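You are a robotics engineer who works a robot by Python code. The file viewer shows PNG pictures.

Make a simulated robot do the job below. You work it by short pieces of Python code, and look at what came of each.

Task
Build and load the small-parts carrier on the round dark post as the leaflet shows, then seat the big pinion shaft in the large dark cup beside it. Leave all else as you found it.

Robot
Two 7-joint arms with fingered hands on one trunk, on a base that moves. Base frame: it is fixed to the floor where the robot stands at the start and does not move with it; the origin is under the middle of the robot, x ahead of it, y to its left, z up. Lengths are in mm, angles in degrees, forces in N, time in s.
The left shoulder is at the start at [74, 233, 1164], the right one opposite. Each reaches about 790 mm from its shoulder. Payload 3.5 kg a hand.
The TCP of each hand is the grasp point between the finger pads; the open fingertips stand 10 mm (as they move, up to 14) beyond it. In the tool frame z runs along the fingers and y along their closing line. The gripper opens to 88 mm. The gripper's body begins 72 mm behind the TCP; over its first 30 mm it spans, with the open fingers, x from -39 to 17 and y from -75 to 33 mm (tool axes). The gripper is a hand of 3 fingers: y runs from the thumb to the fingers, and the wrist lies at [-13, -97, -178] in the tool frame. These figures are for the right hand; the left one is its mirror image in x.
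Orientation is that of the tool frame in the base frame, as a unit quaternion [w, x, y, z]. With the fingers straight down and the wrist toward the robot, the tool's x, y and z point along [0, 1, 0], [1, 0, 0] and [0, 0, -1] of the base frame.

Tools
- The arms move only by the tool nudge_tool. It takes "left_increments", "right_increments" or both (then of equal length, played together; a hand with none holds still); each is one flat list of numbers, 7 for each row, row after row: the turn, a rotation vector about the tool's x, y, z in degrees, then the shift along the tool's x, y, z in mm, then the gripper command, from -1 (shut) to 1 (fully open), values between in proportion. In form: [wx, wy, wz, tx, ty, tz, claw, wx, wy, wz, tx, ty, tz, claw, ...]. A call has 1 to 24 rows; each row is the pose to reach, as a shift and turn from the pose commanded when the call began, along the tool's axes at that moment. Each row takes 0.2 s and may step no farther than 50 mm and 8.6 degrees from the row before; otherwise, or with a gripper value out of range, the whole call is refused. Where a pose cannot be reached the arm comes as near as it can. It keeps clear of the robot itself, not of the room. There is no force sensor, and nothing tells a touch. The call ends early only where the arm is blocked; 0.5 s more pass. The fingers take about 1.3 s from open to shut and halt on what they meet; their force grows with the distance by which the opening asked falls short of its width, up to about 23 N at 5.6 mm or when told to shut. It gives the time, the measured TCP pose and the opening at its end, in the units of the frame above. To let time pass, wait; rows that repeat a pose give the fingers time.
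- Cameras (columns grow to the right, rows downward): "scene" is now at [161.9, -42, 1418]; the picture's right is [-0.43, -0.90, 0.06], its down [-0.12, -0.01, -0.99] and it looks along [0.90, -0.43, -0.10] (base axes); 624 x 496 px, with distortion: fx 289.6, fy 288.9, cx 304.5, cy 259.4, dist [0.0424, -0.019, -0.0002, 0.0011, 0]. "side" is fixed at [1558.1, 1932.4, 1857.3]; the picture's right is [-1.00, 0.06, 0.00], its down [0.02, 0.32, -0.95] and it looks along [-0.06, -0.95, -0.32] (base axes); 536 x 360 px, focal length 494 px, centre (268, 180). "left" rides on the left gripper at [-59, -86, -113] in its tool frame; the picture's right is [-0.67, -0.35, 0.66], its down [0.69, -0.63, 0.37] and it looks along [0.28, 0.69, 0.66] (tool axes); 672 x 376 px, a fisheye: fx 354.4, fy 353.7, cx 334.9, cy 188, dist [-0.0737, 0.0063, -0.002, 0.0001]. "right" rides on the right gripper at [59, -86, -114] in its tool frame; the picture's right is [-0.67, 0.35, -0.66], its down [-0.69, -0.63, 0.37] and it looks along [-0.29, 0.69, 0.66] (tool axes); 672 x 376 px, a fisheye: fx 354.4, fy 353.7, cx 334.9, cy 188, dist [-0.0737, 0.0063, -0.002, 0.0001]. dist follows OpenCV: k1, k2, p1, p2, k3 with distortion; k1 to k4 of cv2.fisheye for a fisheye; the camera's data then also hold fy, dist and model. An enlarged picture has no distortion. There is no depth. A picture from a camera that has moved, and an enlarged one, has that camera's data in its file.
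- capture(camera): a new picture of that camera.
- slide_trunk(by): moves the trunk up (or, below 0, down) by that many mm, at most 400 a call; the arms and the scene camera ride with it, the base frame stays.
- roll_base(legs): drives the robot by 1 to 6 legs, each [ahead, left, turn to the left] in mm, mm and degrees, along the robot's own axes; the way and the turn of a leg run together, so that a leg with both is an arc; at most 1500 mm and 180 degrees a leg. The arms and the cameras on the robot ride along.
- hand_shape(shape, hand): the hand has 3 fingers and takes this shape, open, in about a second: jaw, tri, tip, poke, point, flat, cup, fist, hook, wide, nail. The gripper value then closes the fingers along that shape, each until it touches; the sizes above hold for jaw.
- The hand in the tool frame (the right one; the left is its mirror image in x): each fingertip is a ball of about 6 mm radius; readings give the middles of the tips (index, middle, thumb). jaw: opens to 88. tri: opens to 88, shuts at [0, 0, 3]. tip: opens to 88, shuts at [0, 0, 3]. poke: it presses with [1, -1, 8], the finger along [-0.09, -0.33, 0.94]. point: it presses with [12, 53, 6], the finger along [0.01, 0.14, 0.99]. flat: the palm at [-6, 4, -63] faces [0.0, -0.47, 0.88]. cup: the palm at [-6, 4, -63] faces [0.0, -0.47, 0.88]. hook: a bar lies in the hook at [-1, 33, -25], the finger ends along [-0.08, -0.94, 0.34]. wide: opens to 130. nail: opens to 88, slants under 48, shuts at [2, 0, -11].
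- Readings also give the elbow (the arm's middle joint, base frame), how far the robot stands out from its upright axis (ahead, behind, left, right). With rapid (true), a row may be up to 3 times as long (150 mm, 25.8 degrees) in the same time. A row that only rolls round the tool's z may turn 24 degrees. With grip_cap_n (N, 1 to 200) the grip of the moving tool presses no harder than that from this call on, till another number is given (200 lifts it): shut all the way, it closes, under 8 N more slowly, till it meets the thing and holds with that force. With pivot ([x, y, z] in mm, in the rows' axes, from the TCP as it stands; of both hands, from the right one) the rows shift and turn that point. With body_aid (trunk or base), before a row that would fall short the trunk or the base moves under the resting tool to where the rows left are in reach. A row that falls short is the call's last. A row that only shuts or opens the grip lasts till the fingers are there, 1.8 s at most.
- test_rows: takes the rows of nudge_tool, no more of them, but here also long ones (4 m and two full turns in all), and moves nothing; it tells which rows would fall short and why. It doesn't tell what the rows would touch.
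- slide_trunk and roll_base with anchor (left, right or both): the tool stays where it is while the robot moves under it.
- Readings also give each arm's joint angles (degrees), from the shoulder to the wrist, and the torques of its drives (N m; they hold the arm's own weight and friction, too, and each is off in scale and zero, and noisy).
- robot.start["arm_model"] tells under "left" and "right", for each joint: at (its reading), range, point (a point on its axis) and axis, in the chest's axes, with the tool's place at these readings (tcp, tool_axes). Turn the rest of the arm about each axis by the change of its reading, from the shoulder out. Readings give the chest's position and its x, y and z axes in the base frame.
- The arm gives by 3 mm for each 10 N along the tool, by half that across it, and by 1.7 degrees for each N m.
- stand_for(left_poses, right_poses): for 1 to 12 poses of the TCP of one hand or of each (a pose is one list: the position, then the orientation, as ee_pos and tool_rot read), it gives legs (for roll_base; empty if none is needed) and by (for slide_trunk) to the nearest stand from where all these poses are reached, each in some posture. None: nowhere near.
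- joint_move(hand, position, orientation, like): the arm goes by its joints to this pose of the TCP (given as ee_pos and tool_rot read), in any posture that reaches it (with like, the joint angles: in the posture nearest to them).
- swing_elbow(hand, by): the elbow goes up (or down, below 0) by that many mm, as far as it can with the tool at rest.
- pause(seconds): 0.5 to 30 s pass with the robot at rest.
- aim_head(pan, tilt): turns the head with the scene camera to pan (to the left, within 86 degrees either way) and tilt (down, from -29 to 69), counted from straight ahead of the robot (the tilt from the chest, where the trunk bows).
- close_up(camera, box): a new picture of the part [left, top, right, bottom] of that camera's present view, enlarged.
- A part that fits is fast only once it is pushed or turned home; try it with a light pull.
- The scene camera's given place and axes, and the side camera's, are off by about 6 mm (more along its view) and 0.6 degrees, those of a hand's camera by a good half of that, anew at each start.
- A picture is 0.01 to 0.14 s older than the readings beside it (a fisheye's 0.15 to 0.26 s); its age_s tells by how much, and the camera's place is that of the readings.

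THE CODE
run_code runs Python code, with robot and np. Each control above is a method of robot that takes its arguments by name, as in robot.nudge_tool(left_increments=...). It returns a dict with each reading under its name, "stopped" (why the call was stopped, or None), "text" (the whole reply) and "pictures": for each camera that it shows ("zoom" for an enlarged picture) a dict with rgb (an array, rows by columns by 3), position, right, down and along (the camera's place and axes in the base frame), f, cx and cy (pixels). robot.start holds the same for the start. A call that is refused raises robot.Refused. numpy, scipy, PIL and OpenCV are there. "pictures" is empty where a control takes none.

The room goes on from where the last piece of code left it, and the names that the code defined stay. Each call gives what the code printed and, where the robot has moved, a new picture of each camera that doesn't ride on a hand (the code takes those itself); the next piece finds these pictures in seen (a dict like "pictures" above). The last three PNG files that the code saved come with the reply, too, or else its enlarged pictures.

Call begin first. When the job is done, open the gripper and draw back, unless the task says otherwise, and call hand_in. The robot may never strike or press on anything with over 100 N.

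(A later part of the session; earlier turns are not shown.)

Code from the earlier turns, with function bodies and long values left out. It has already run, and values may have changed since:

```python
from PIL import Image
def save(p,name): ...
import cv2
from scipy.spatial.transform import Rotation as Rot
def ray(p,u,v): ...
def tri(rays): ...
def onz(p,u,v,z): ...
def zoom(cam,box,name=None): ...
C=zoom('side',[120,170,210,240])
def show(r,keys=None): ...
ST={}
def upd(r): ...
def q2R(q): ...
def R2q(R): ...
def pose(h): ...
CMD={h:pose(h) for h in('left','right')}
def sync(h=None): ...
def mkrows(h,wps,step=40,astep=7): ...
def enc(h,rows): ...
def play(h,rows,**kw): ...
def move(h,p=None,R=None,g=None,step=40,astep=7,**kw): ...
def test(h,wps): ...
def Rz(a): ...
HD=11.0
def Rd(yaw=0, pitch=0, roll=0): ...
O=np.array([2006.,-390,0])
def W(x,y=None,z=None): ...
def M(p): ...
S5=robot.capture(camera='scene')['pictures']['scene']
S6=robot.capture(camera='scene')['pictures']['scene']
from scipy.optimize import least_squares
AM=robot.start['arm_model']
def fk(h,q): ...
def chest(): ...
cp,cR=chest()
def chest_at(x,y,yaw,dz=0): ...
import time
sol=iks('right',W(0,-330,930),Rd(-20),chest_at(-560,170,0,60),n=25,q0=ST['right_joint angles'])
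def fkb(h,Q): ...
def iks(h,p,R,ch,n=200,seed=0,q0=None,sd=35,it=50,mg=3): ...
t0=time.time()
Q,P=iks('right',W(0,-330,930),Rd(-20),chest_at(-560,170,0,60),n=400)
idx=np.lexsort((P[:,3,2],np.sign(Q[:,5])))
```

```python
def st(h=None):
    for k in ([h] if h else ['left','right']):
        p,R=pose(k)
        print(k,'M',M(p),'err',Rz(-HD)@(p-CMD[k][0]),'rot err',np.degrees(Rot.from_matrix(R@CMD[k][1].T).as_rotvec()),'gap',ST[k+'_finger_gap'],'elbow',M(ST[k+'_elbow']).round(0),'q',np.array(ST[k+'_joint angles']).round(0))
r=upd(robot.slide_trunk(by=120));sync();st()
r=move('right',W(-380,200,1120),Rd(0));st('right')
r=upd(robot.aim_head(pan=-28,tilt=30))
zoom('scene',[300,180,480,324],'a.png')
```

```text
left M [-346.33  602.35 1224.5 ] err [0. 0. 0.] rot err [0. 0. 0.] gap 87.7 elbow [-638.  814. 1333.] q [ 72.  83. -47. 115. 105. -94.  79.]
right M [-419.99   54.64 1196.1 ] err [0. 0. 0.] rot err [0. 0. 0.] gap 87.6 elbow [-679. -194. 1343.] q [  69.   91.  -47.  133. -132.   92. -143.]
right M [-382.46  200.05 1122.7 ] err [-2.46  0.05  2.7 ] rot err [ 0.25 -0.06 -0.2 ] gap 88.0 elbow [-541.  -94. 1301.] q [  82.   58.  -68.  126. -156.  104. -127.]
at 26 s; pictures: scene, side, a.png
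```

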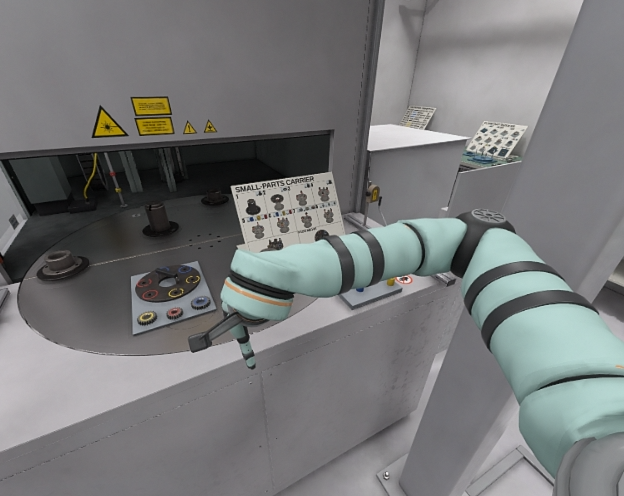

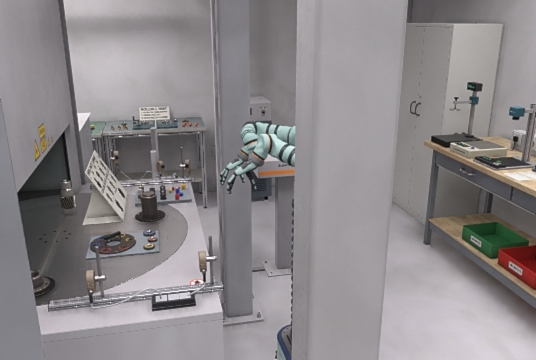

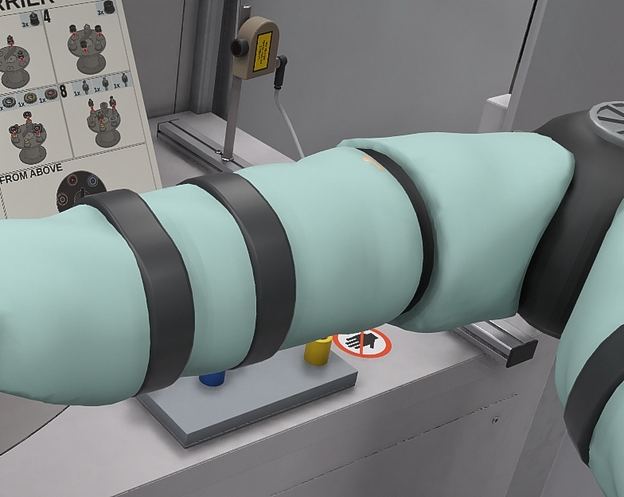

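```python
r=upd(robot.swing_elbow(hand='right',by=-250));print(r['stopped']);st('right');print(r['text'][-600:])
zoom('scene',[300,210,440,322],'a.png')
```

```text
None
right M [-382.2  199.8 1122.6] err [-2.2 -0.2  2.6] rot err [0.07 0.09 0.28] gap 88.0 elbow [-537.  -94. 1267.] q [  73.   55.  -59.  125. -163.  112. -136.]
rtips: [[5.3, 48.3, 3.0], [-10.0, 49.9, 3.1], [0.0, -50.6, 1.1]]
right_joint angles: [73.2, 54.8, -58.7, 125.4, -163.1, 112.5, -135.9]
right_joint torques: [13.48, 4.61, 7.81, 0.63, -0.49, -0.37, 0.08]
right_elbow: [1496.5, -584.8, 1266.5]
right hand out of reach, approached as far as the arm can: row 1
trunk travel left (down, up): [-345.0, 109.0]
robot x, y, heading: [1132.8, -235.8, 10.7]
stands out: [541.0, 264.0, 564.0, 475.0]
chest position: [1120.0, -238.4, 1269.5]
chest axes: [[0.9816, 0.1874, -0.0369], [-0.1875, 0.9823, -0.0004], [0.0361, 0.0073, 0.9993]]
head pan, tilt: [-28.1, 29.9]
at 27 s; pictures: scene, side, a.png
```

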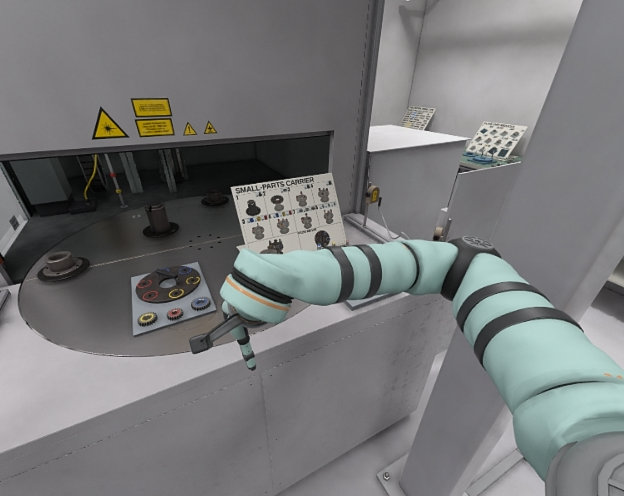

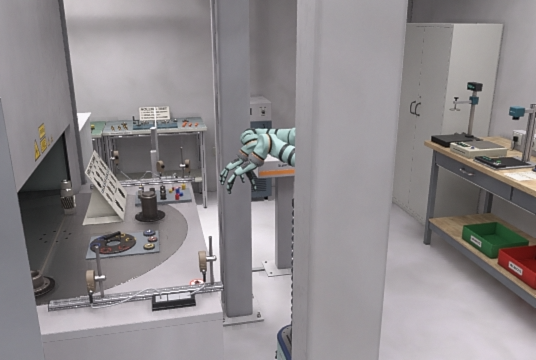

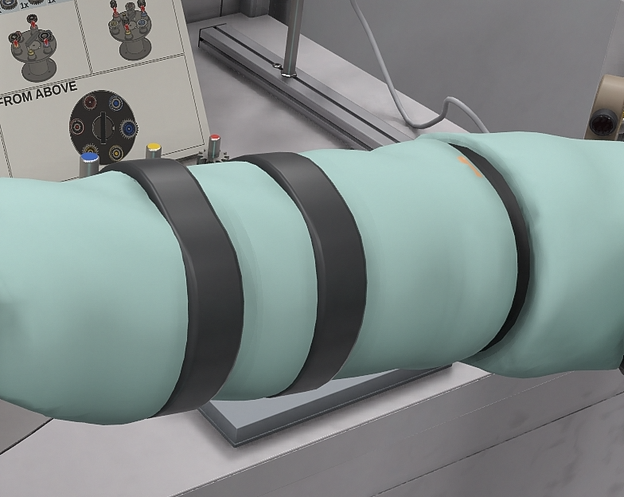

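```python
def lst(h,p,R,ch=None,n=400,k=16,sgn=None):
    Q,P=iks(h,p,R,ch or chest(),n=n)
    if sgn is not None:
        m=np.sign(Q[:,5])==sgn;Q=Q[m];P=P[m]
    idx=np.lexsort((P[:,3,2],np.sign(Q[:,5])))
    for i in idx[::max(1,len(idx)//k)]: print(Q[i].round(0),P[i,3].round(0),P[i,5].round(0))
lst('right',W(-340,120,1100),Rd(0))
print()
lst('left',*pose('left'))
```

```text
[  38.    0.    7.  117.   60. -152.   65.] [-600.   98. 1041.] [-437.  107. 1278.]
[  38.   12.   -1.  117.   71. -150.   77.] [-595.   41. 1047.] [-437.  107. 1278.]
[  38.   21.   -7.  117.   76. -145.   83.] [-592.   -3. 1063.] [-437.  107. 1278.]
[  44.  -20.   24.  117.   29. -140.   33.] [-607.  197. 1065.] [-437.  107. 1278.]
[  44.   43.  -24.  117.   81. -125.   91.] [-586.  -89. 1131.] [-437.  107. 1278.]
[  57.   60.  -45.  118.   82. -103.   94.] [-583. -133. 1220.] [-437.  107. 1278.]
[ 75.  69. -70. 119.  81. -85.  97.] [-582. -140. 1300.] [-437.  107. 1278.]
[ 114.   67. -119.  118.   76.  -56.  104.] [-581.  -94. 1424.] [-437.  107. 1278.]
[ 132.   54. -144.  118.   68.  -35.  114.] [-581.  -27. 1487.] [-437.  107. 1278.]
[ 39.  -5.  11. 117. 109. 150. 114.] [-601.  122. 1043.] [-437.  107. 1278.]
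[ 44. -20.  24. 117. 102. 140. 105.] [-607.  197. 1065.] [-437.  107. 1278.]
[  58.   61.  -46.  118. -161.  102. -149.] [-583. -135. 1225.] [-437.  107. 1278.]
[  58.   61.  -46.  118. -161.  102. -149.] [-583. -135. 1225.] [-437.  107. 1278.]
[  62.   63.  -52.  118. -158.   98. -144.] [-582. -138. 1244.] [-437.  107. 1278.]
[  70.   67.  -63.  118. -151.   89. -136.] [-582. -141. 1281.] [-437.  107. 1278.]
[  98.   70.  -99.  119. -139.   68. -117.] [-581. -122. 1374.] [-437.  107. 1278.]
[ 122.   63. -129.  118. -132.   49.  -99.] [-581.  -74. 1448.] [-437.  107. 1278.]

[  51.   44.   -0.  113.  118. -161.  102.] [-564.  730. 1170.] [-442.  616. 1403.]
[  51.   49.   -4.  113.  113. -151.   96.] [-571.  746. 1183.] [-442.  616. 1403.]
[  82.  -17.   59.  114.   19. -156.   15.] [-523.  419. 1210.] [-442.  616. 1403.]
[  88.  -19.   67.  115.    4. -144.    1.] [-528.  401. 1232.] [-442.  616. 1403.]
[ 88.  87. -68. 115. 105. -84.  77.] [-649.  812. 1369.] [-442.  616. 1403.]
[ 115.   88. -101.  115.  104.  -71.   74.] [-663.  798. 1419.] [-442.  616. 1403.]
[ 128.   86. -117.  114.  104.  -64.   72.] [-668.  788. 1443.] [-442.  616. 1403.]
[-35. 140.  41. 106. 115. -52.  62.] [-687.  750. 1469.] [-442.  616. 1403.]
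[-29. 144.  33. 106. 119. -46.  58.] [-691.  733. 1486.] [-442.  616. 1403.]
[147.  -2. 144. 114. -70. -62. -60.] [-610.  401. 1495.] [-442.  616. 1403.]
[ 80. -16.  57. 114.  63. 161.  58.] [-522.  427. 1202.] [-442.  616. 1403.]
[  61.   74.  -30.  113. -145.  109. -168.] [-619.  808. 1284.] [-442.  616. 1403.]
[  69.   81.  -42.  114. -135.   98. -160.] [-632.  814. 1319.] [-442.  616. 1403.]
[125. -19. 113. 115.  78.  98.  79.] [-566.  358. 1375.] [-442.  616. 1403.]
[ -63.  133.   77.  105. -111.   69. -149.] [-674.  784. 1413.] [-442.  616. 1403.]
[ -41.  137.   50.  106.  -98.   57. -146.] [-684.  761. 1454.] [-442.  616. 1403.]
[ 147.   78. -144.  114.  -99.   48. -138.] [-677.  754. 1493.] [-442.  616. 1403.]
at 27 s; pictures: none, as the robot has not moved
```

```python
def jmove(h,p,R,like=None):
    kw={} if like is None else {'like':[float(x) for x in like]}
    r=upd(robot.joint_move(hand=h,position=[float(x) for x in p],orientation=R2q(R),**kw))
    if r['stopped']: print('STOPPED',r['stopped']);sync(h)
    else: CMD[h]=(np.array(p,float),R)
    return r
r=jmove('right',W(-360,120,1100),Rd(0),[44,43,-24,117,81,-125,91]);st()
```

```text
left M [-345.82  602.35 1225.4 ] err [0.51 0.   0.9 ] rot err [0. 0. 0.] gap 87.7 elbow [-640.  817. 1336.] q [ 72.  83. -47. 115. 105. -94.  80.]
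right M [-360.47  120.29 1101.  ] err [-0.47  0.29  1.  ] rot err [0.   0.   0.03] gap 88.1 elbow [-593. -108. 1144.] q [  44.   47.  -26.  123.   84. -124.   96.]
at 32 s; pictures: scene, side
```

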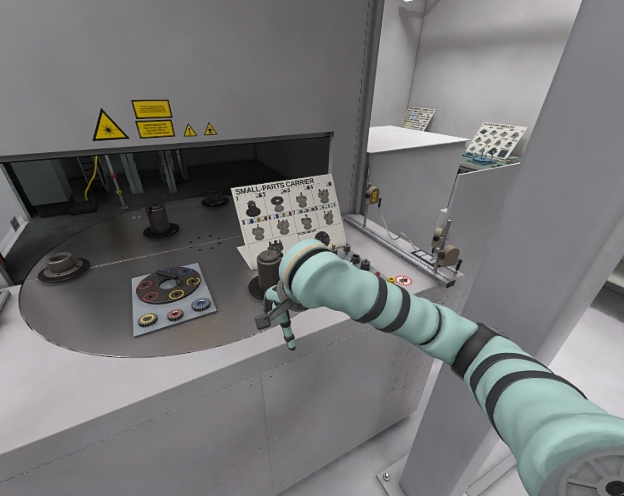

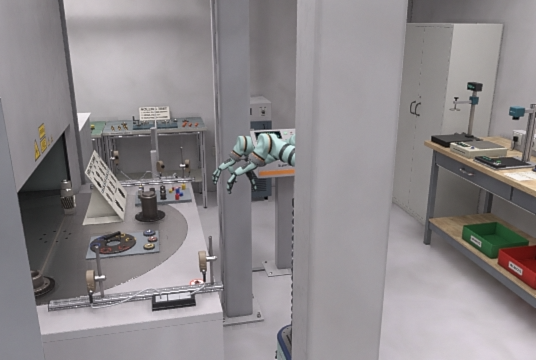

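```python
def base(): 
    b=ST['robot x, y, heading'];m=M([b[0],b[1],0]);return np.array([m[0],m[1],b[2]-HD])
def goto(x,y,yaw,**kw):
    b=base();d=Rz(-b[2])@np.array([x-b[0],y-b[1],0])
    r=upd(robot.roll_base(legs=[[float(d[0]),float(d[1]),float(yaw-b[2])]],**kw));sync()
    print('base',base(),r['stopped']);return r
move('right',W(-400,120,1150),Rd(20));st('right')
goto(-620,215,0);st()
upd(robot.aim_head(pan=-25,tilt=38))
```

```text
right M [-399.51  118.61 1150.4 ] err [ 0.49 -1.39  0.4 ] rot err [-0.1   0.06  0.18] gap 88.1 elbow [-604. -132. 1164.] q [  44.   53.  -16.  129.  101. -121.   79.]
base [-617.84  215.45    0.3 ] None
left M [-142.27  504.92 1224.7 ] err [0. 0. 0.] rot err [0. 0. 0.] gap 87.7 elbow [-438.  716. 1333.] q [ 72.  83. -47. 115. 105. -95.  80.]
right M [-188.88   20.92 1149.9 ] err [0. 0. 0.] rot err [0. 0. 0.] gap 88.1 elbow [-390. -232. 1165.] q [  44.   54.  -17.  128.  101. -121.   79.]
at 36 s; pictures: scene, side
```

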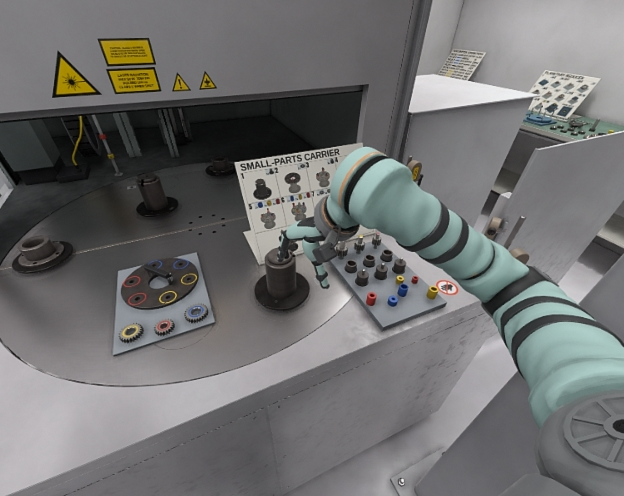

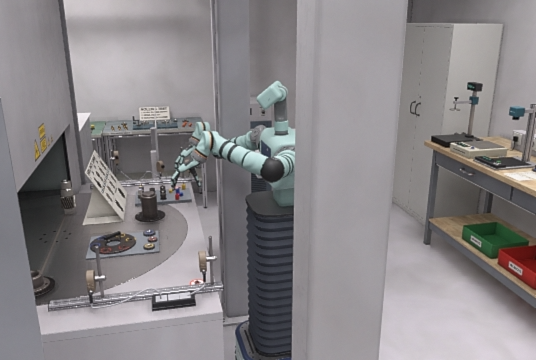

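```python
S7=seen['scene']
print(M(onz(S7,150,410,897)),M(onz(S7,400,339,897)),M(tri([ray(S7,281,254),ray(C,183,117)])[0]))
goto(-535,205,0);st()
upd(robot.aim_head(pan=-30,tilt=42))
S8=robot.capture(camera='scene')['pictures']['scene']
def proj(p,X):
    X=np.atleast_2d(np.array(X,float))-np.array(p['position'])
    Rc=np.array([p['right'],p['down'],p['along']]);Y=X@Rc.T
    if p.get('dist') is not None:
        K=np.array([[p['f'],0,p['cx']],[0,p.get('fy',p['f']),p['cy']],[0,0,1]])
        if 'fish' in str(p.get('model','')):
            uv=cv2.fisheye.projectPoints(Y[None],np.zeros(3),np.zeros(3),K,np.array(p['dist'],float))[0][0]
        else: uv=cv2.projectPoints(Y,np.zeros(3),np.zeros(3),K,np.array(p['dist'],float))[0][:,0]
    else: uv=np.c_[p['cx']+p['f']*Y[:,0]/Y[:,2],p['cy']+p['f']*Y[:,1]/Y[:,2]]
    return uv[0] if len(uv)==1 else uv
def look(cam,X,half,name=None,ref=None):
    # zoom on world point X, half = half-width in mm
    p=ref or robot.capture(camera=cam)['pictures'][cam]
    u,v=proj(p,X);d=np.linalg.norm(np.array(X)-p['position']);H,Wd=p['rgb'].shape[:2]
    hw=half*p['f']/d;hh=hw*H/Wd
    u=np.clip(u,hw,Wd-hw);v=np.clip(v,hh,H-hh)
    return zoom(cam,[u-hw,v-hh,u+hw,v+hh],name)
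T1=look('scene',W(-20,-310,920),220,'a.png')
P1=look('scene',W(20,-10,1000),130,'b.png')
R2=robot.capture(camera='right')['pictures']['right'];save(R2,'c.png')
```

```text
[-177.76  337.01  897.  ] [-246.58 -209.63  897.  ] [   3.46   -6.56 1030.62]
base [-533.16  204.59   -0.1 ] None
left M [ -52.54  490.13 1222.4 ] err [0. 0. 0.] rot err [0. 0. 0.] gap 87.7 elbow [-349.  704. 1334.] q [ 72.  83. -47. 115. 105. -95.  80.]
right M [-103.3     8.36 1150.1 ] err [0. 0. 0.] rot err [0. 0. 0.] gap 88.1 elbow [-309. -243. 1165.] q [  44.   54.  -17.  129.  101. -121.   79.]
at 39 s; pictures: scene, side, a.png, b.png, c.png
```

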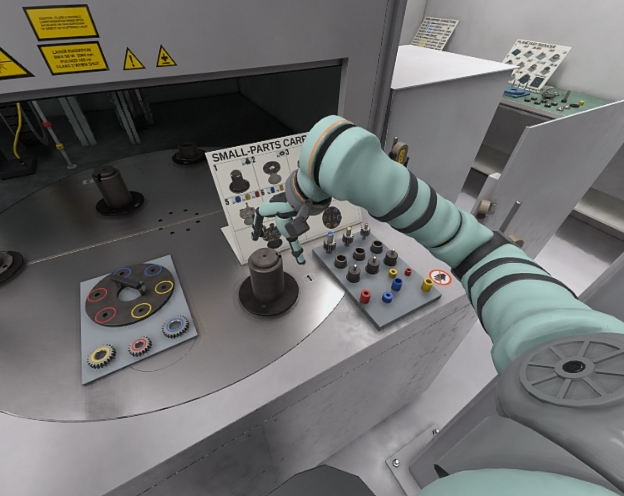

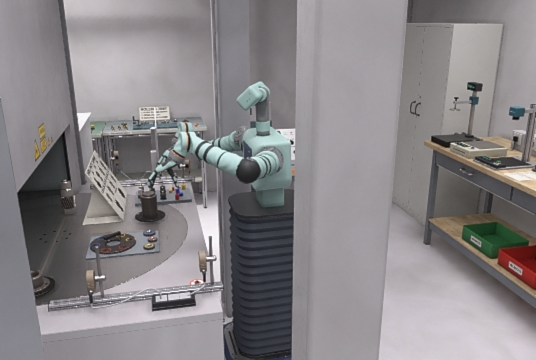

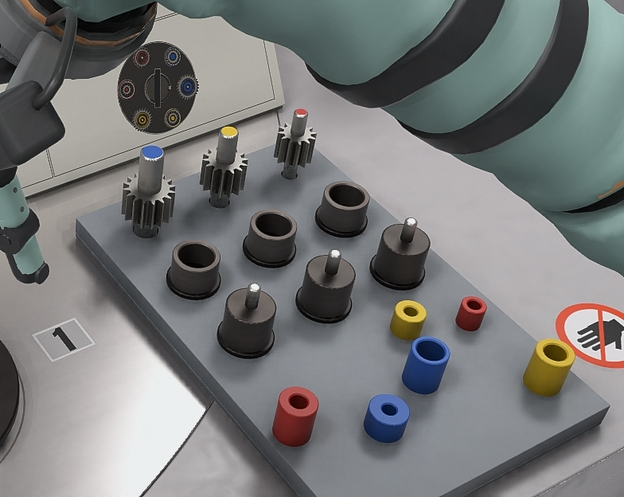

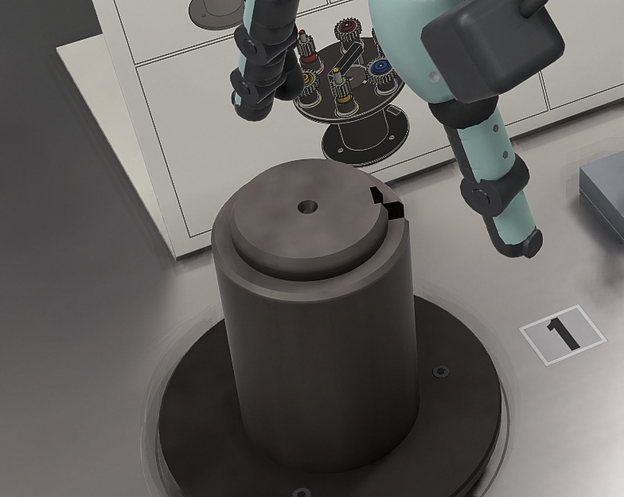

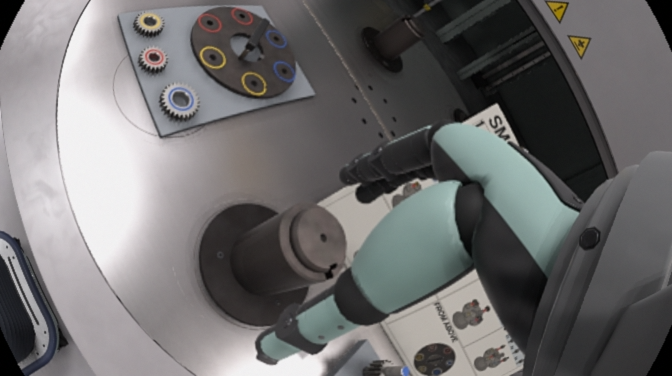

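```python
Z1=look('right',W(3,-6,1030),60,'a.png');print({k:v for k,v in Z1.items() if k!='rgb'},Z1['rgb'].shape)
print({k:v for k,v in R2.items() if k!='rgb'})
Z2=look('right',W(190,290,915),130,'b.png');print({k:v for k,v in Z2.items() if k!='rgb'})
Z3=look('scene',W(150,290,915),190,'c.png')
np.set_printoptions(precision=4);print(R2['right'],R2['along'],R2['dist'],Z2['right'],Z2['along']);np.set_printoptions(precision=2)
```

```text
{'position': array([1794.7, -396.3, 1264.6]), 'right': array([ 0.65, -0.39,  0.65]), 'down': array([-0.18, -0.91, -0.37]), 'along': array([ 0.74,  0.12, -0.66]), 'f': 1707.3, 'cx': 420.9, 'cy': 78.4, 'age_s': 0.215} (672, 672, 3)
{'position': array([1794.7, -396.3, 1264.6]), 'right': array([ 0.65, -0.39,  0.65]), 'down': array([-0.18, -0.91, -0.37]), 'along': array([ 0.74,  0.12, -0.66]), 'f': 354.4, 'cx': 334.9, 'cy': 188.0, 'fy': 353.7, 'dist': array([-0.07,  0.01, -0.  ,  0.  ]), 'model': 'fisheye', 'age_s': 0.215}
{'position': array([1794.7, -396.3, 1264.6]), 'right': array([ 0.65, -0.39,  0.65]), 'down': array([-0.18, -0.91, -0.37]), 'along': array([ 0.74,  0.12, -0.66]), 'f': 1191.9, 'cx': 688.9, 'cy': 907.5, 'age_s': 0.215}
[ 0.6469 -0.391   0.6547] [ 0.7407  0.118  -0.6614] [-0.0737  0.0063 -0.002   0.0001] [ 0.6469 -0.391   0.6547] [ 0.7407  0.118  -0.6614]
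at 39 s; pictures: a.png, b.png, c.png
```

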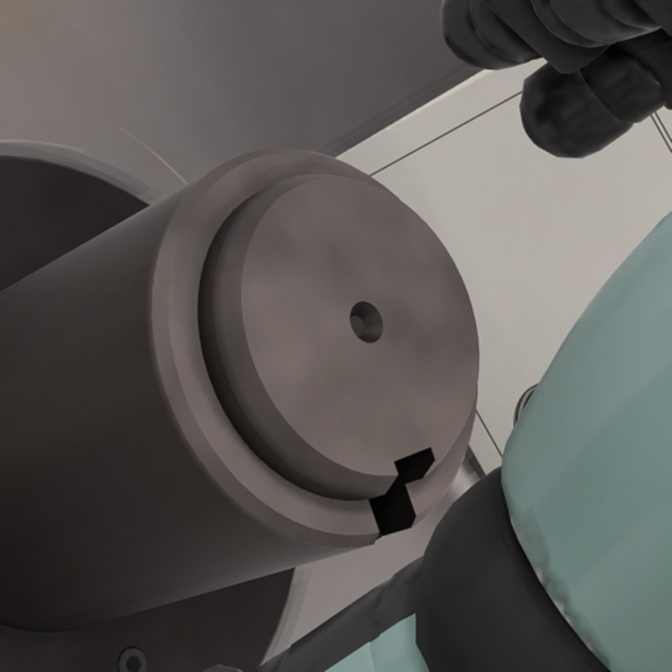

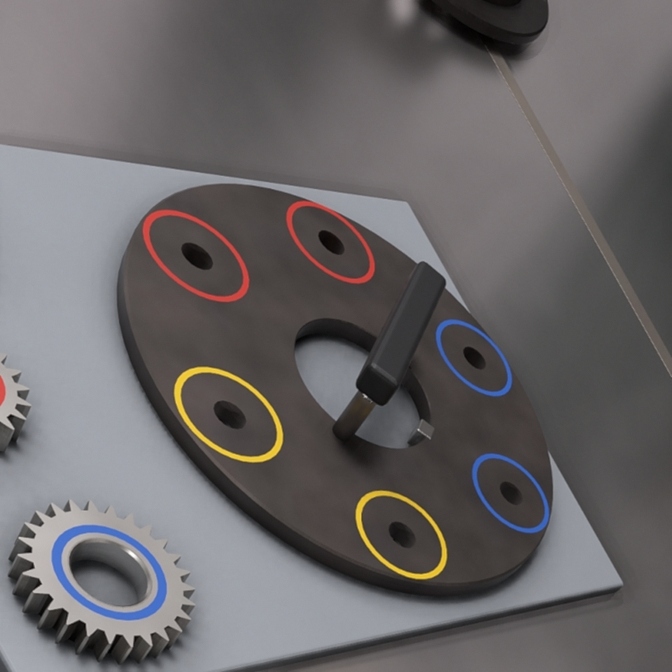

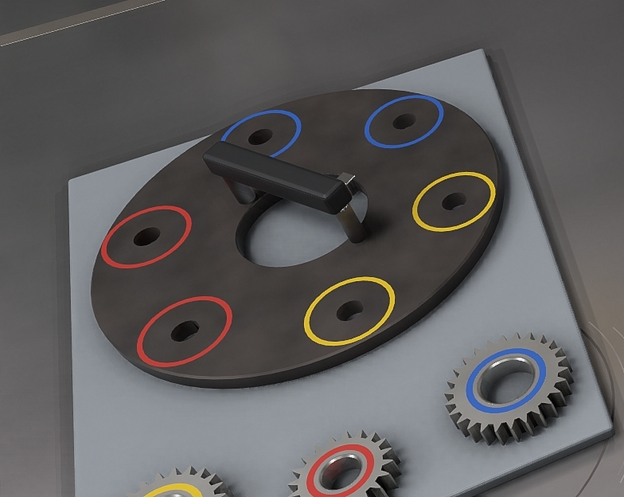

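```python
CORR={'right':np.zeros(6),'left':np.zeros(6),'scene':np.zeros(6),'side':np.zeros(6)}
class Pic:
    def __init__(s,cam,p):
        s.cam=cam;s.p=p;s.rgb=p['rgb'];s.o0=M(p['position'])
        R=Rz(-HD)@np.array([p['right'],p['down'],p['along']]).T;u,_,vt=np.linalg.svd(R);s.R0=u@vt
        s.f,s.cx,s.cy=p['f'],p['cx'],p['cy'];s.dist=p.get('dist');s.st=dict(ST)
    def ext(s,c=None):
        c=CORR[s.cam] if c is None else c
        return s.o0+s.R0@c[:3],s.R0@Rot.from_rotvec(np.radians(c[3:])).as_matrix()
    def pd(s,c=None):
        o,R=s.ext(c);d=dict(s.p);d.update(position=o,right=R[:,0],down=R[:,1],along=R[:,2]);return d
    def proj(s,X,c=None):
        if s.dist is not None: return proj(s.pd(c),X)
        o,R=s.ext(c);Y=(np.asarray(X,float)-o)@R
        return np.stack([s.cx+s.f*Y[...,0]/Y[...,2],s.cy+s.f*Y[...,1]/Y[...,2]],-1)
    def ray(s,u,v): return ray(s.pd(),u,v)
    def onz(s,uv,z):
        uv=np.asarray(uv,float)
        if s.dist is not None: return onz(s.pd(),uv[0],uv[1],z)
        o,R=s.ext();d=np.stack([(uv[...,0]-s.cx)/s.f,(uv[...,1]-s.cy)/s.f,np.ones(uv.shape[:-1])],-1)@R.T
        return o+d*((z-o[2])/d[...,2])[...,None]
def cap(cam,name=None):
    r=upd(robot.capture(camera=cam));p=Pic(cam,r['pictures'][cam])
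    if name: save(p.p,name)
    return p
def zm(cam,X,half,name=None,ref=None):
    p=ref or cap(cam);u,v=p.proj(X);d=np.linalg.norm(np.array(X)-p.o0);H,Wd=p.rgb.shape[:2]
    hw=half*p.f/d;hh=hw if cam in('left','right') else hw*H/Wd
    hh=min(hh,H/2);hw=min(hw,Wd/2)
    u=np.clip(u,hw,Wd-hw);v=np.clip(v,hh,H-hh)
    return Pic(cam,zoom(cam,[u-hw,v-hh,u+hw,v+hh],name))
def mp(h): p,R=pose(h);return M(p),Rz(-HD)@R
def mv(h,x,R=None,g=None,**kw): return move(h,W(x),R,g,**kw)
def elb(h): return M(ST[h+'_elbow'])
mv('left',[-120,620,1200],Rd(0));st('left')
CAL=[]
def shot(h):
    upd(robot.pause(seconds=0.5))
    b=cap(h);out=[]
    for X,hf in(([190,290,915],125),([50,290,915],110),([3,-6,1030],45)):
        u,v=b.proj(X)
        if 30<u<642 and 20<v<356: out.append(zm(h,X,hf,ref=b))
    CAL.append((h,b,out));return b
ims=[]
for x,yaw,pit in [([-60,120,1130],20,0),([0,180,1080],30,0),([60,200,1030],30,10),([20,150,1100],0,0),([40,260,1100],0,15),([40,160,1120],55,0)]:
    r=mv('right',x,Rd(yaw,pit));st('right');ims.append(shot('right').rgb)
    if 'out of reach' in r['text']: print('OOR')
Image.fromarray(np.vstack([np.hstack(ims[i:i+2]) for i in(0,2,4)])).save('a.png')
```

```text
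left M [-121.98  621.9  1203.  ] err [-1.98  1.9   3.  ] rot err [-0.    0.    0.03] gap 87.7 elbow [-496.  724. 1394.] q [ 51. 114. -44. 118. 112. -62.  47.]
right M [ -63.86  119.58 1130.7 ] err [-3.86 -0.42  0.7 ] rot err [-0.16 -0.04 -0.08] gap 88.1 elbow [-246. -153. 1160.] q [  56.   36.  -33.  116.   88. -123.   86.]
right M [  -2.6   178.98 1082.2 ] err [-2.6  -1.02  2.2 ] rot err [-0.2  -0.16 -0.29] gap 88.1 elbow [-236.  -88. 1137.] q [  57.   24.  -35.   96.   72. -104.   59.]
right M [  57.61  197.84 1033.8 ] err [-2.39 -2.16  3.8 ] rot err [ 0.09 -0.28 -0.02] gap 88.1 elbow [-243.  -76. 1112.] q [ 54.  19. -36.  82.  54. -77.  42.]
right M [  17.56  150.11 1102.9 ] err [-2.44  0.11  2.9 ] rot err [ 0.6  -0.35 -0.04] gap 88.1 elbow [-234.  -54. 1126.] q [  57.   16.  -27.   94.   64. -127.   88.]
right M [  37.29  259.45 1100.1 ] err [-2.71 -0.55  0.1 ] rot err [-0.12 -0.2   0.03] gap 88.1 elbow [-217.   -4. 1160.] q [  67.   10.  -47.   83.   45. -108.   96.]
right M [  37.28  159.82 1121.8 ] err [-2.72 -0.18  1.8 ] rot err [ 0.36  0.04 -0.13] gap 88.1 elbow [-214. -109. 1198.] q [ 68.  30. -36.  78.  95. -92.  20.]
at 52 s; pictures: scene, side, a.png
```

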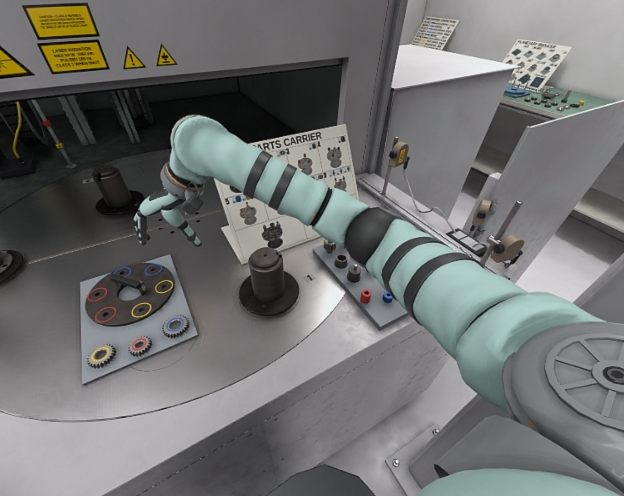

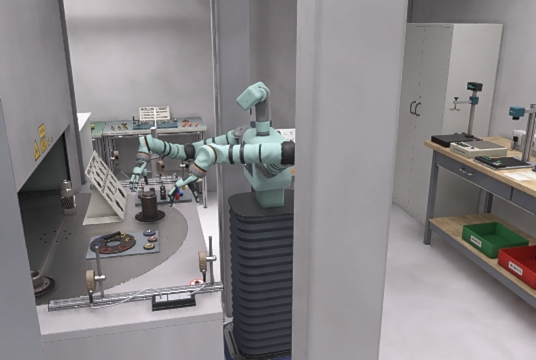

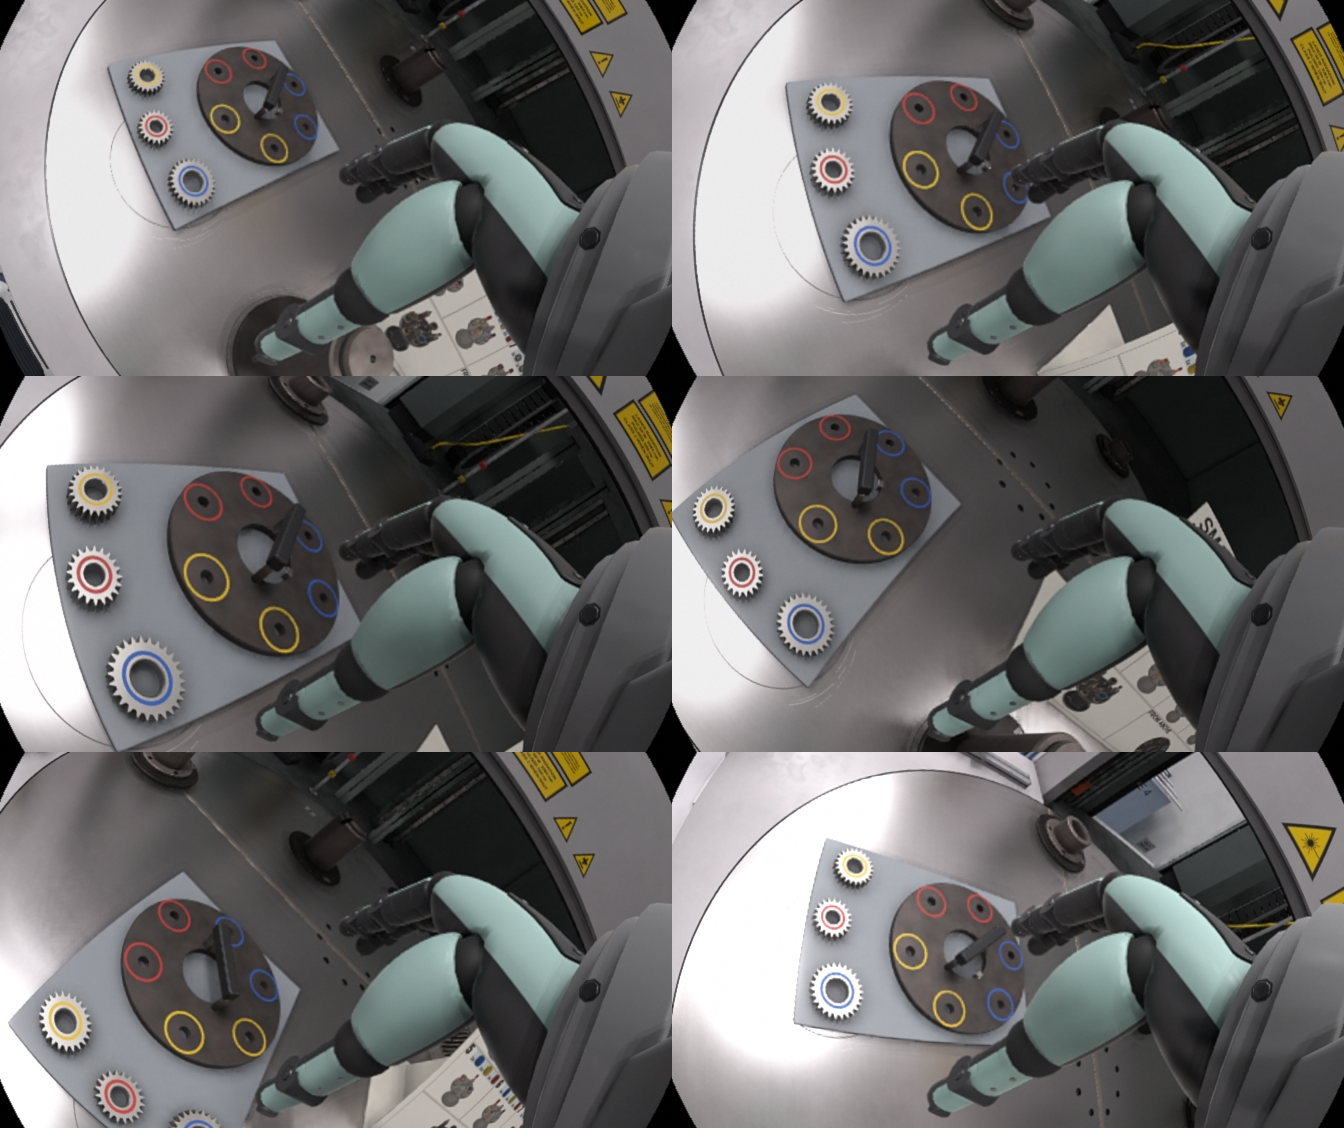

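```python
from scipy import ndimage as ndi
def cscore(rgb,col):
    a=rgb.astype(float);r,g,b=a[...,0],a[...,1],a[...,2]
    if col=='r': return r-np.maximum(g,b)-0.5*np.maximum(0,g-b)
    if col=='y': return np.minimum(r,g)-b-0.3*np.abs(r-g)
    if col=='b': return b-(r+g)/2-0.0*np.abs(r-g)
def fitcirc(P,w=None,r=None):
    w=np.ones(len(P)) if w is None else w
    c=np.average(P,0,w);r0=np.average(np.linalg.norm(P-c,axis=1),weights=w)
    if r is None:
        s=least_squares(lambda x:np.sqrt(w)*(np.linalg.norm(P-x[:2],axis=1)-x[2]),[*c,r0],loss='soft_l1',f_scale=1.0)
        x=s.x
    else:
        s=least_squares(lambda x:np.sqrt(w)*(np.linalg.norm(P-x[:2],axis=1)-r),c,loss='soft_l1',f_scale=1.0);x=np.r_[s.x,r]
    d=np.linalg.norm(P-x[:2],axis=1)-x[2]
    ang=np.arctan2(*(P-x[:2]).T[::-1]);cov=(np.histogram(ang,24,(-np.pi,np.pi))[0]>0).mean()
    return x,np.sqrt(np.average(d**2,weights=w)),cov
def rings(p,z,thr=45,minpx=150):
    out=[]
    for col in 'ryb':
        s=cscore(p.rgb,col);lab,n=ndi.label(ndi.binary_dilation(s>thr,iterations=1))
        for i in range(1,n+1):
            vv,uu=np.nonzero(lab==i)
            if len(uu)<minpx: continue
            w=np.clip(s[vv,uu]/np.percentile(s[vv,uu],70),0.01,1)
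            x,rms,cov=fitcirc(p.onz(np.c_[uu,vv],z)[:,:2],w)
            out.append((col,x,rms,cov))
    return out
for k in (0,2):
  for p in CAL[k][2][:2]:
    print(k)
    for o in rings(p,915): print('  ',o[0],o[1],round(o[2],2),round(o[3],2))
p=Pic('scene',Z3)
for o in rings(p,915): print('  ',o[0],o[1],round(o[2],2),round(o[3],2))
```

```text
0
   r [207.36 358.4   19.95] 0.99 1.0
   r [130.76 346.44  19.9 ] 0.91 1.0
   r [  7.71 294.23  14.22] 0.89 0.33
   y [102.64 274.86  19.87] 0.84 1.0
   y [150.97 215.04  19.91] 0.88 1.0
   b [255.97 298.55  19.99] 0.98 0.88
   b [227.68 226.77  19.98] 0.93 1.0
   b [ 20.88 217.66  16.76] 0.88 0.62
0
   r [207.29 358.49  19.94] 1.08 1.0
   r [130.73 346.53  19.9 ] 0.97 1.0
   r [  9.08 293.44  12.72] 0.92 1.0
   y [ 25.56 364.26  14.74] 0.92 1.0
   y [102.62 274.95  19.87] 0.89 1.0
   y [150.88 215.14  19.89] 0.93 0.67
   b [ 20.85 217.76  16.75] 0.88 1.0
2
   r [209.52 359.67  20.17] 1.08 1.0
   r [132.17 347.57  20.09] 0.92 1.0
   y [103.64 275.31  20.02] 0.81 1.0
   y [152.1  214.97  20.06] 0.87 1.0
   b [258.36 299.23  20.26] 1.09 0.79
   b [229.47 226.7   20.16] 0.98 1.0
   b [ 21.17 217.65  16.69] 0.87 0.42
2
   r [  9.07 294.38  12.81] 1.07 1.0
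   y [-511.18   72.26   33.71] 15.14 1.0
   y [-427.36  203.79   26.5 ] 9.38 1.0
   y [-520.72  200.61   37.72] 12.96 1.0
   y [-544.89  308.24   17.9 ] 8.87 1.0
   b [ 20.81 217.88  16.85] 0.96 0.92
   r [199.16 362.14  19.72] 0.95 1.0
   r [123.94 349.6   19.74] 0.91 1.0
   r [  5.25 294.96  12.59] 0.95 1.0
   y [147.33 218.78  19.8 ] 0.94 1.0
   y [ 97.93 277.96  19.78] 0.89 1.0
   y [ 18.65 366.42  15.92] 0.95 0.33
   b [222.73 231.44  19.79] 0.93 1.0
   b [248.69 303.05  19.63] 0.93 0.71
   b [ 18.59 219.54  16.73] 0.96 1.0
at 52 s; pictures: none, as the robot has not moved
```

```python
def rebase(h,off):
    # tell the tracker that the true command differs by off (M frame)
    CMD[h]=(CMD[h][0]+Rz(HD)@np.array(off,float),CMD[h][1])
rebase('right',[-2.6,-0.6,2.0]);rebase('left',[-2,1.9,3])
ims=[]
for x,yaw,pit,rol in [([90,240,1030],45,0,0),([60,250,1010],20,10,0),([20,230,1040],20,-10,0),([-20,250,1010],10,15,10),([0,200,1050],30,10,-15),([-60,230,1010],40,20,0)]:
    r=mv('right',x,Rd(yaw,pit,rol));st('right');ims.append(shot('right').rgb)
    if 'out of reach' in r['text']: print('OOR')
mv('right',[-80,150,1130],Rd(20));mv('right',[-120,-60,1130],Rd(20));st('right')
for pan,tilt in[(0,45),(20,35),(-15,55),(-25,35)]:
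    upd(robot.aim_head(pan=pan,tilt=tilt));b=cap('scene')
    CAL.append(('scene',b,[zm('scene',[190,290,915],150,ref=b),zm('scene',[30,290,915],150,ref=b),zm('scene',[3,-6,1030],100,ref=b)]))
Image.fromarray(np.vstack([np.hstack(ims[i:i+2]) for i in(0,2,4)])).save('a.png')
```

```text
right M [  91.69  242.15 1028.4 ] err [ 1.69  2.15 -1.6 ] rot err [ 0.11 -0.03 -0.08] gap 88.1 elbow [-205.    1. 1189.] q [ 72.  11. -41.  47.  76. -71.  13.]
right M [  61.54  250.56 1009.7 ] err [ 1.54  0.56 -0.3 ] rot err [ 0.27 -0.28 -0.2 ] gap 88.1 elbow [-231.  -34. 1133.] q [ 60.  14. -48.  73.  43. -75.  63.]
right M [  20.49  232.77 1039.9 ] err [ 0.49  2.77 -0.1 ] rot err [ 0.35 -0.3   0.2 ] gap 88.1 elbow [-217.  -20. 1163.] q [  66.   13.  -42.   72.   70. -103.   66.]
right M [ -20.35  253.24 1011.9 ] err [-0.35  3.24  1.9 ] rot err [ 0.34 -0.3  -0.03] gap 88.1 elbow [-274.  -67. 1077.] q [ 47.  16. -48.  99.  33. -86.  85.]
right M [  -1.11  201.31 1049.2 ] err [-1.11  1.31 -0.8 ] rot err [ 0.21 -0.35  0.25] gap 88.1 elbow [-233.  -89. 1136.] q [ 57.  24. -51. 100.  49. -95.  65.]
right M [ -61.92  233.81 1010.3 ] err [-1.92  3.81  0.3 ] rot err [ 0.2  -0.29 -0.21] gap 88.1 elbow [-285. -135. 1086.] q [ 44.  30. -52. 110.  40. -67.  56.]
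right M [-120.02  -58.78 1128.9 ] err [-0.02  1.22 -1.1 ] rot err [ 0.36 -0.07  0.18] gap 88.1 elbow [-387. -300. 1201.] q [ 31.  71. -12. 129.  97. -97.  61.]
at 71 s; pictures: scene, side, a.png
```

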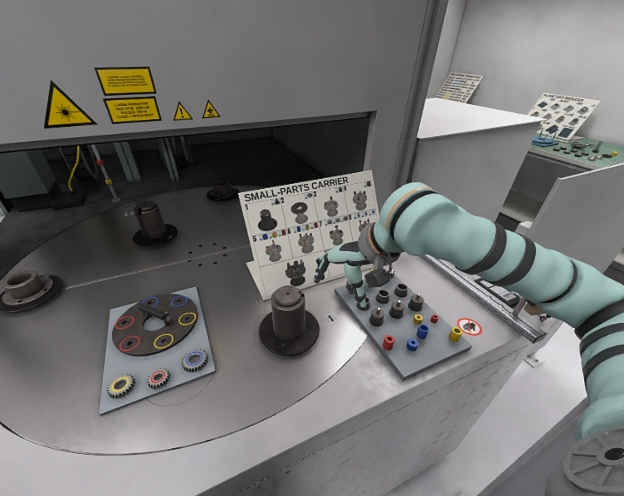

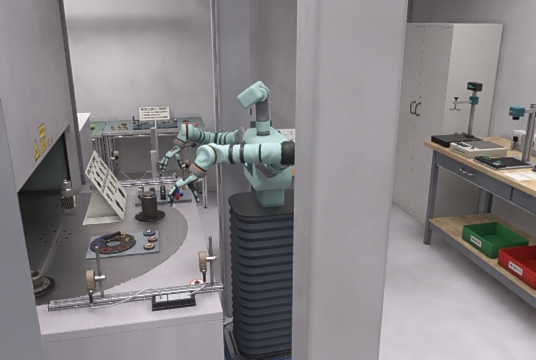

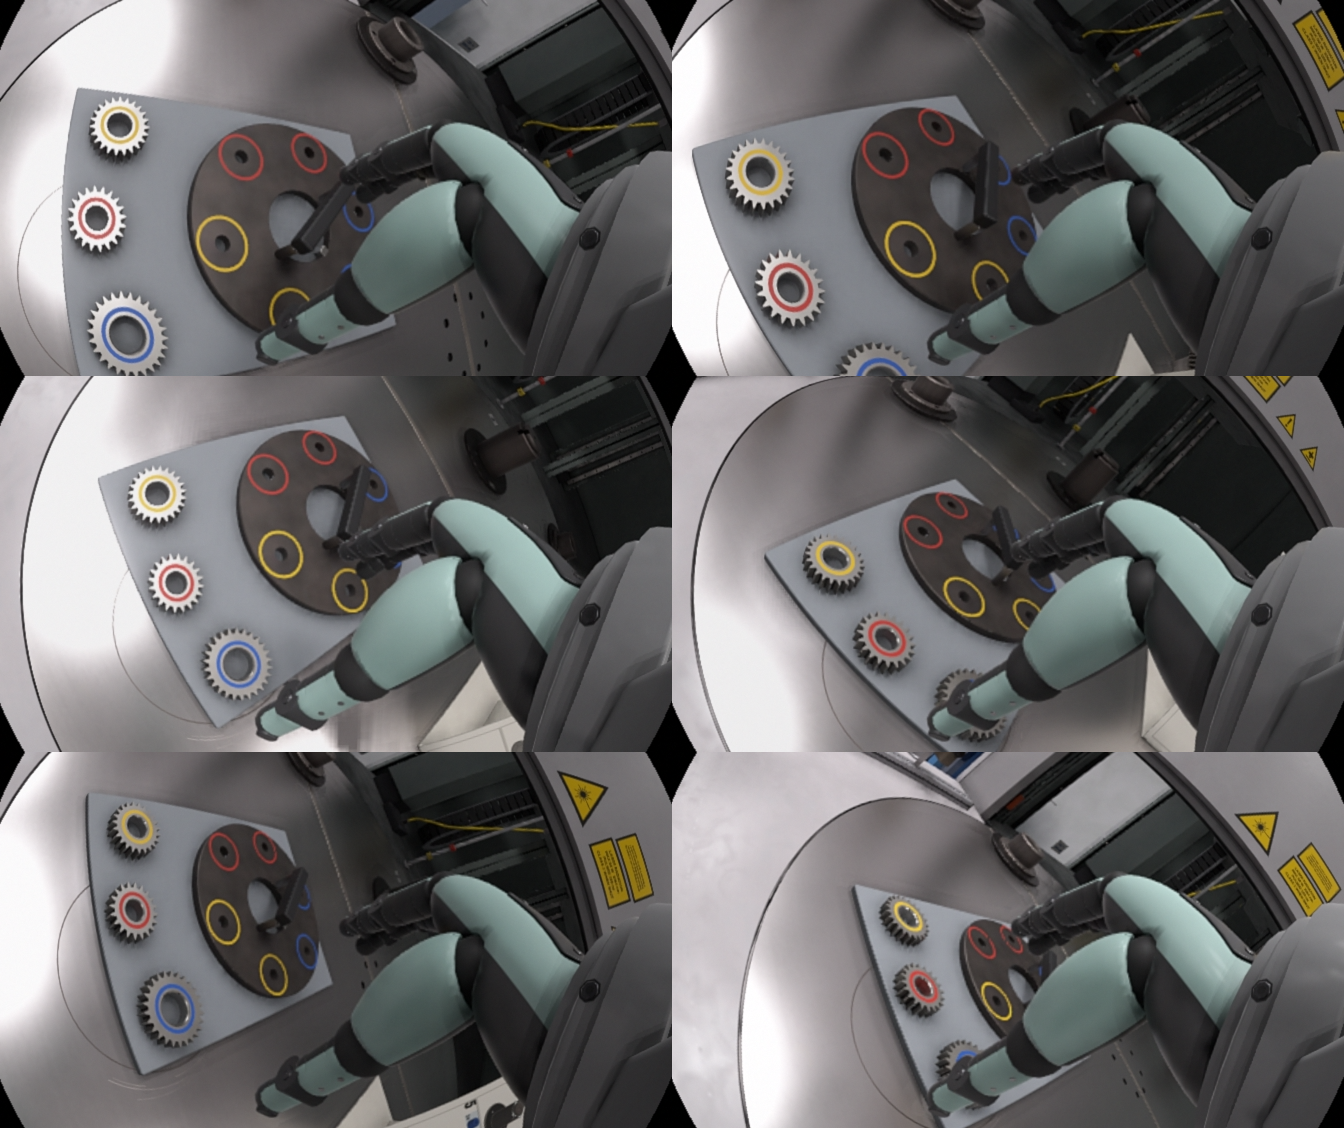

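```python
ims=[]
for x,yaw,pit,rol in [([-40,440,1150],-10,0,0),([20,420,1080],-25,0,0),([60,380,1030],-25,10,0),([20,330,1080],0,10,0),([70,400,1040],-50,0,0),([0,340,1020],-15,-10,0),([-20,340,1030],-20,15,12),([0,380,1050],-30,10,-15)]:
    r=mv('left',x,Rd(yaw,pit,rol));st('left');ims.append(shot('left').rgb)
    if 'out of reach' in r['text']: print('OOR')
Image.fromarray(np.vstack([np.hstack(ims[i:i+2]) for i in(0,2,4,6)])).save('a.png')
```

```text
left M [ -40.54  438.7  1148.2 ] err [-0.54 -1.3  -1.8 ] rot err [ 0.16 -0.16 -0.03] gap 87.7 elbow [-318.  689. 1284.] q [ 65.  73. -49. 116.  92. -87.  74.]
left M [  18.45  421.42 1080.3 ] err [-1.55  1.42  0.3 ] rot err [ 0.09  0.07 -0.13] gap 87.6 elbow [-289.  658. 1229.] q [ 59.  61. -49.  98.  88. -73.  44.]
left M [  59.31  383.22 1029.2 ] err [-0.69  3.22 -0.8 ] rot err [ 0.09  0.02 -0.09] gap 87.6 elbow [-276.  624. 1178.] q [ 54.  51. -48.  91.  68. -58.  40.]
left M [  19.88  330.78 1079.1 ] err [-0.12  0.78 -0.9 ] rot err [ 0.21 -0.25 -0.07] gap 87.6 elbow [-251.  590. 1180.] q [ 59.  43. -50. 106.  60. -99.  94.]
left M [  69.32  401.14 1038.6 ] err [-0.68  1.14 -1.4 ] rot err [ 0.15 -0.05 -0.33] gap 87.6 elbow [-250.  597. 1195.] q [ 60.  46. -44.  70. 103. -74.  -4.]
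left M [  -1.44  338.49 1021.1 ] err [-1.44 -1.51  1.1 ] rot err [-0.14 -0.33 -0.22] gap 87.6 elbow [-244.  595. 1207.] q [ 64.  46. -59.  94.  82. -86.  69.]
left M [ -21.23  339.9  1030.8 ] err [-1.23 -0.1   0.8 ] rot err [ 0.09 -0.2   0.01] gap 87.6 elbow [-276.  628. 1182.] q [ 55.  52. -61. 117.  45. -84.  82.]
left M [  -2.44  379.44 1051.1 ] err [-2.44 -0.56  1.1 ] rot err [ 0.02 -0.06  0.12] gap 87.6 elbow [-304.  673. 1235.] q [ 58.  66. -60. 100.  92. -41.  29.]
at 87 s; pictures: scene, side, a.png
```

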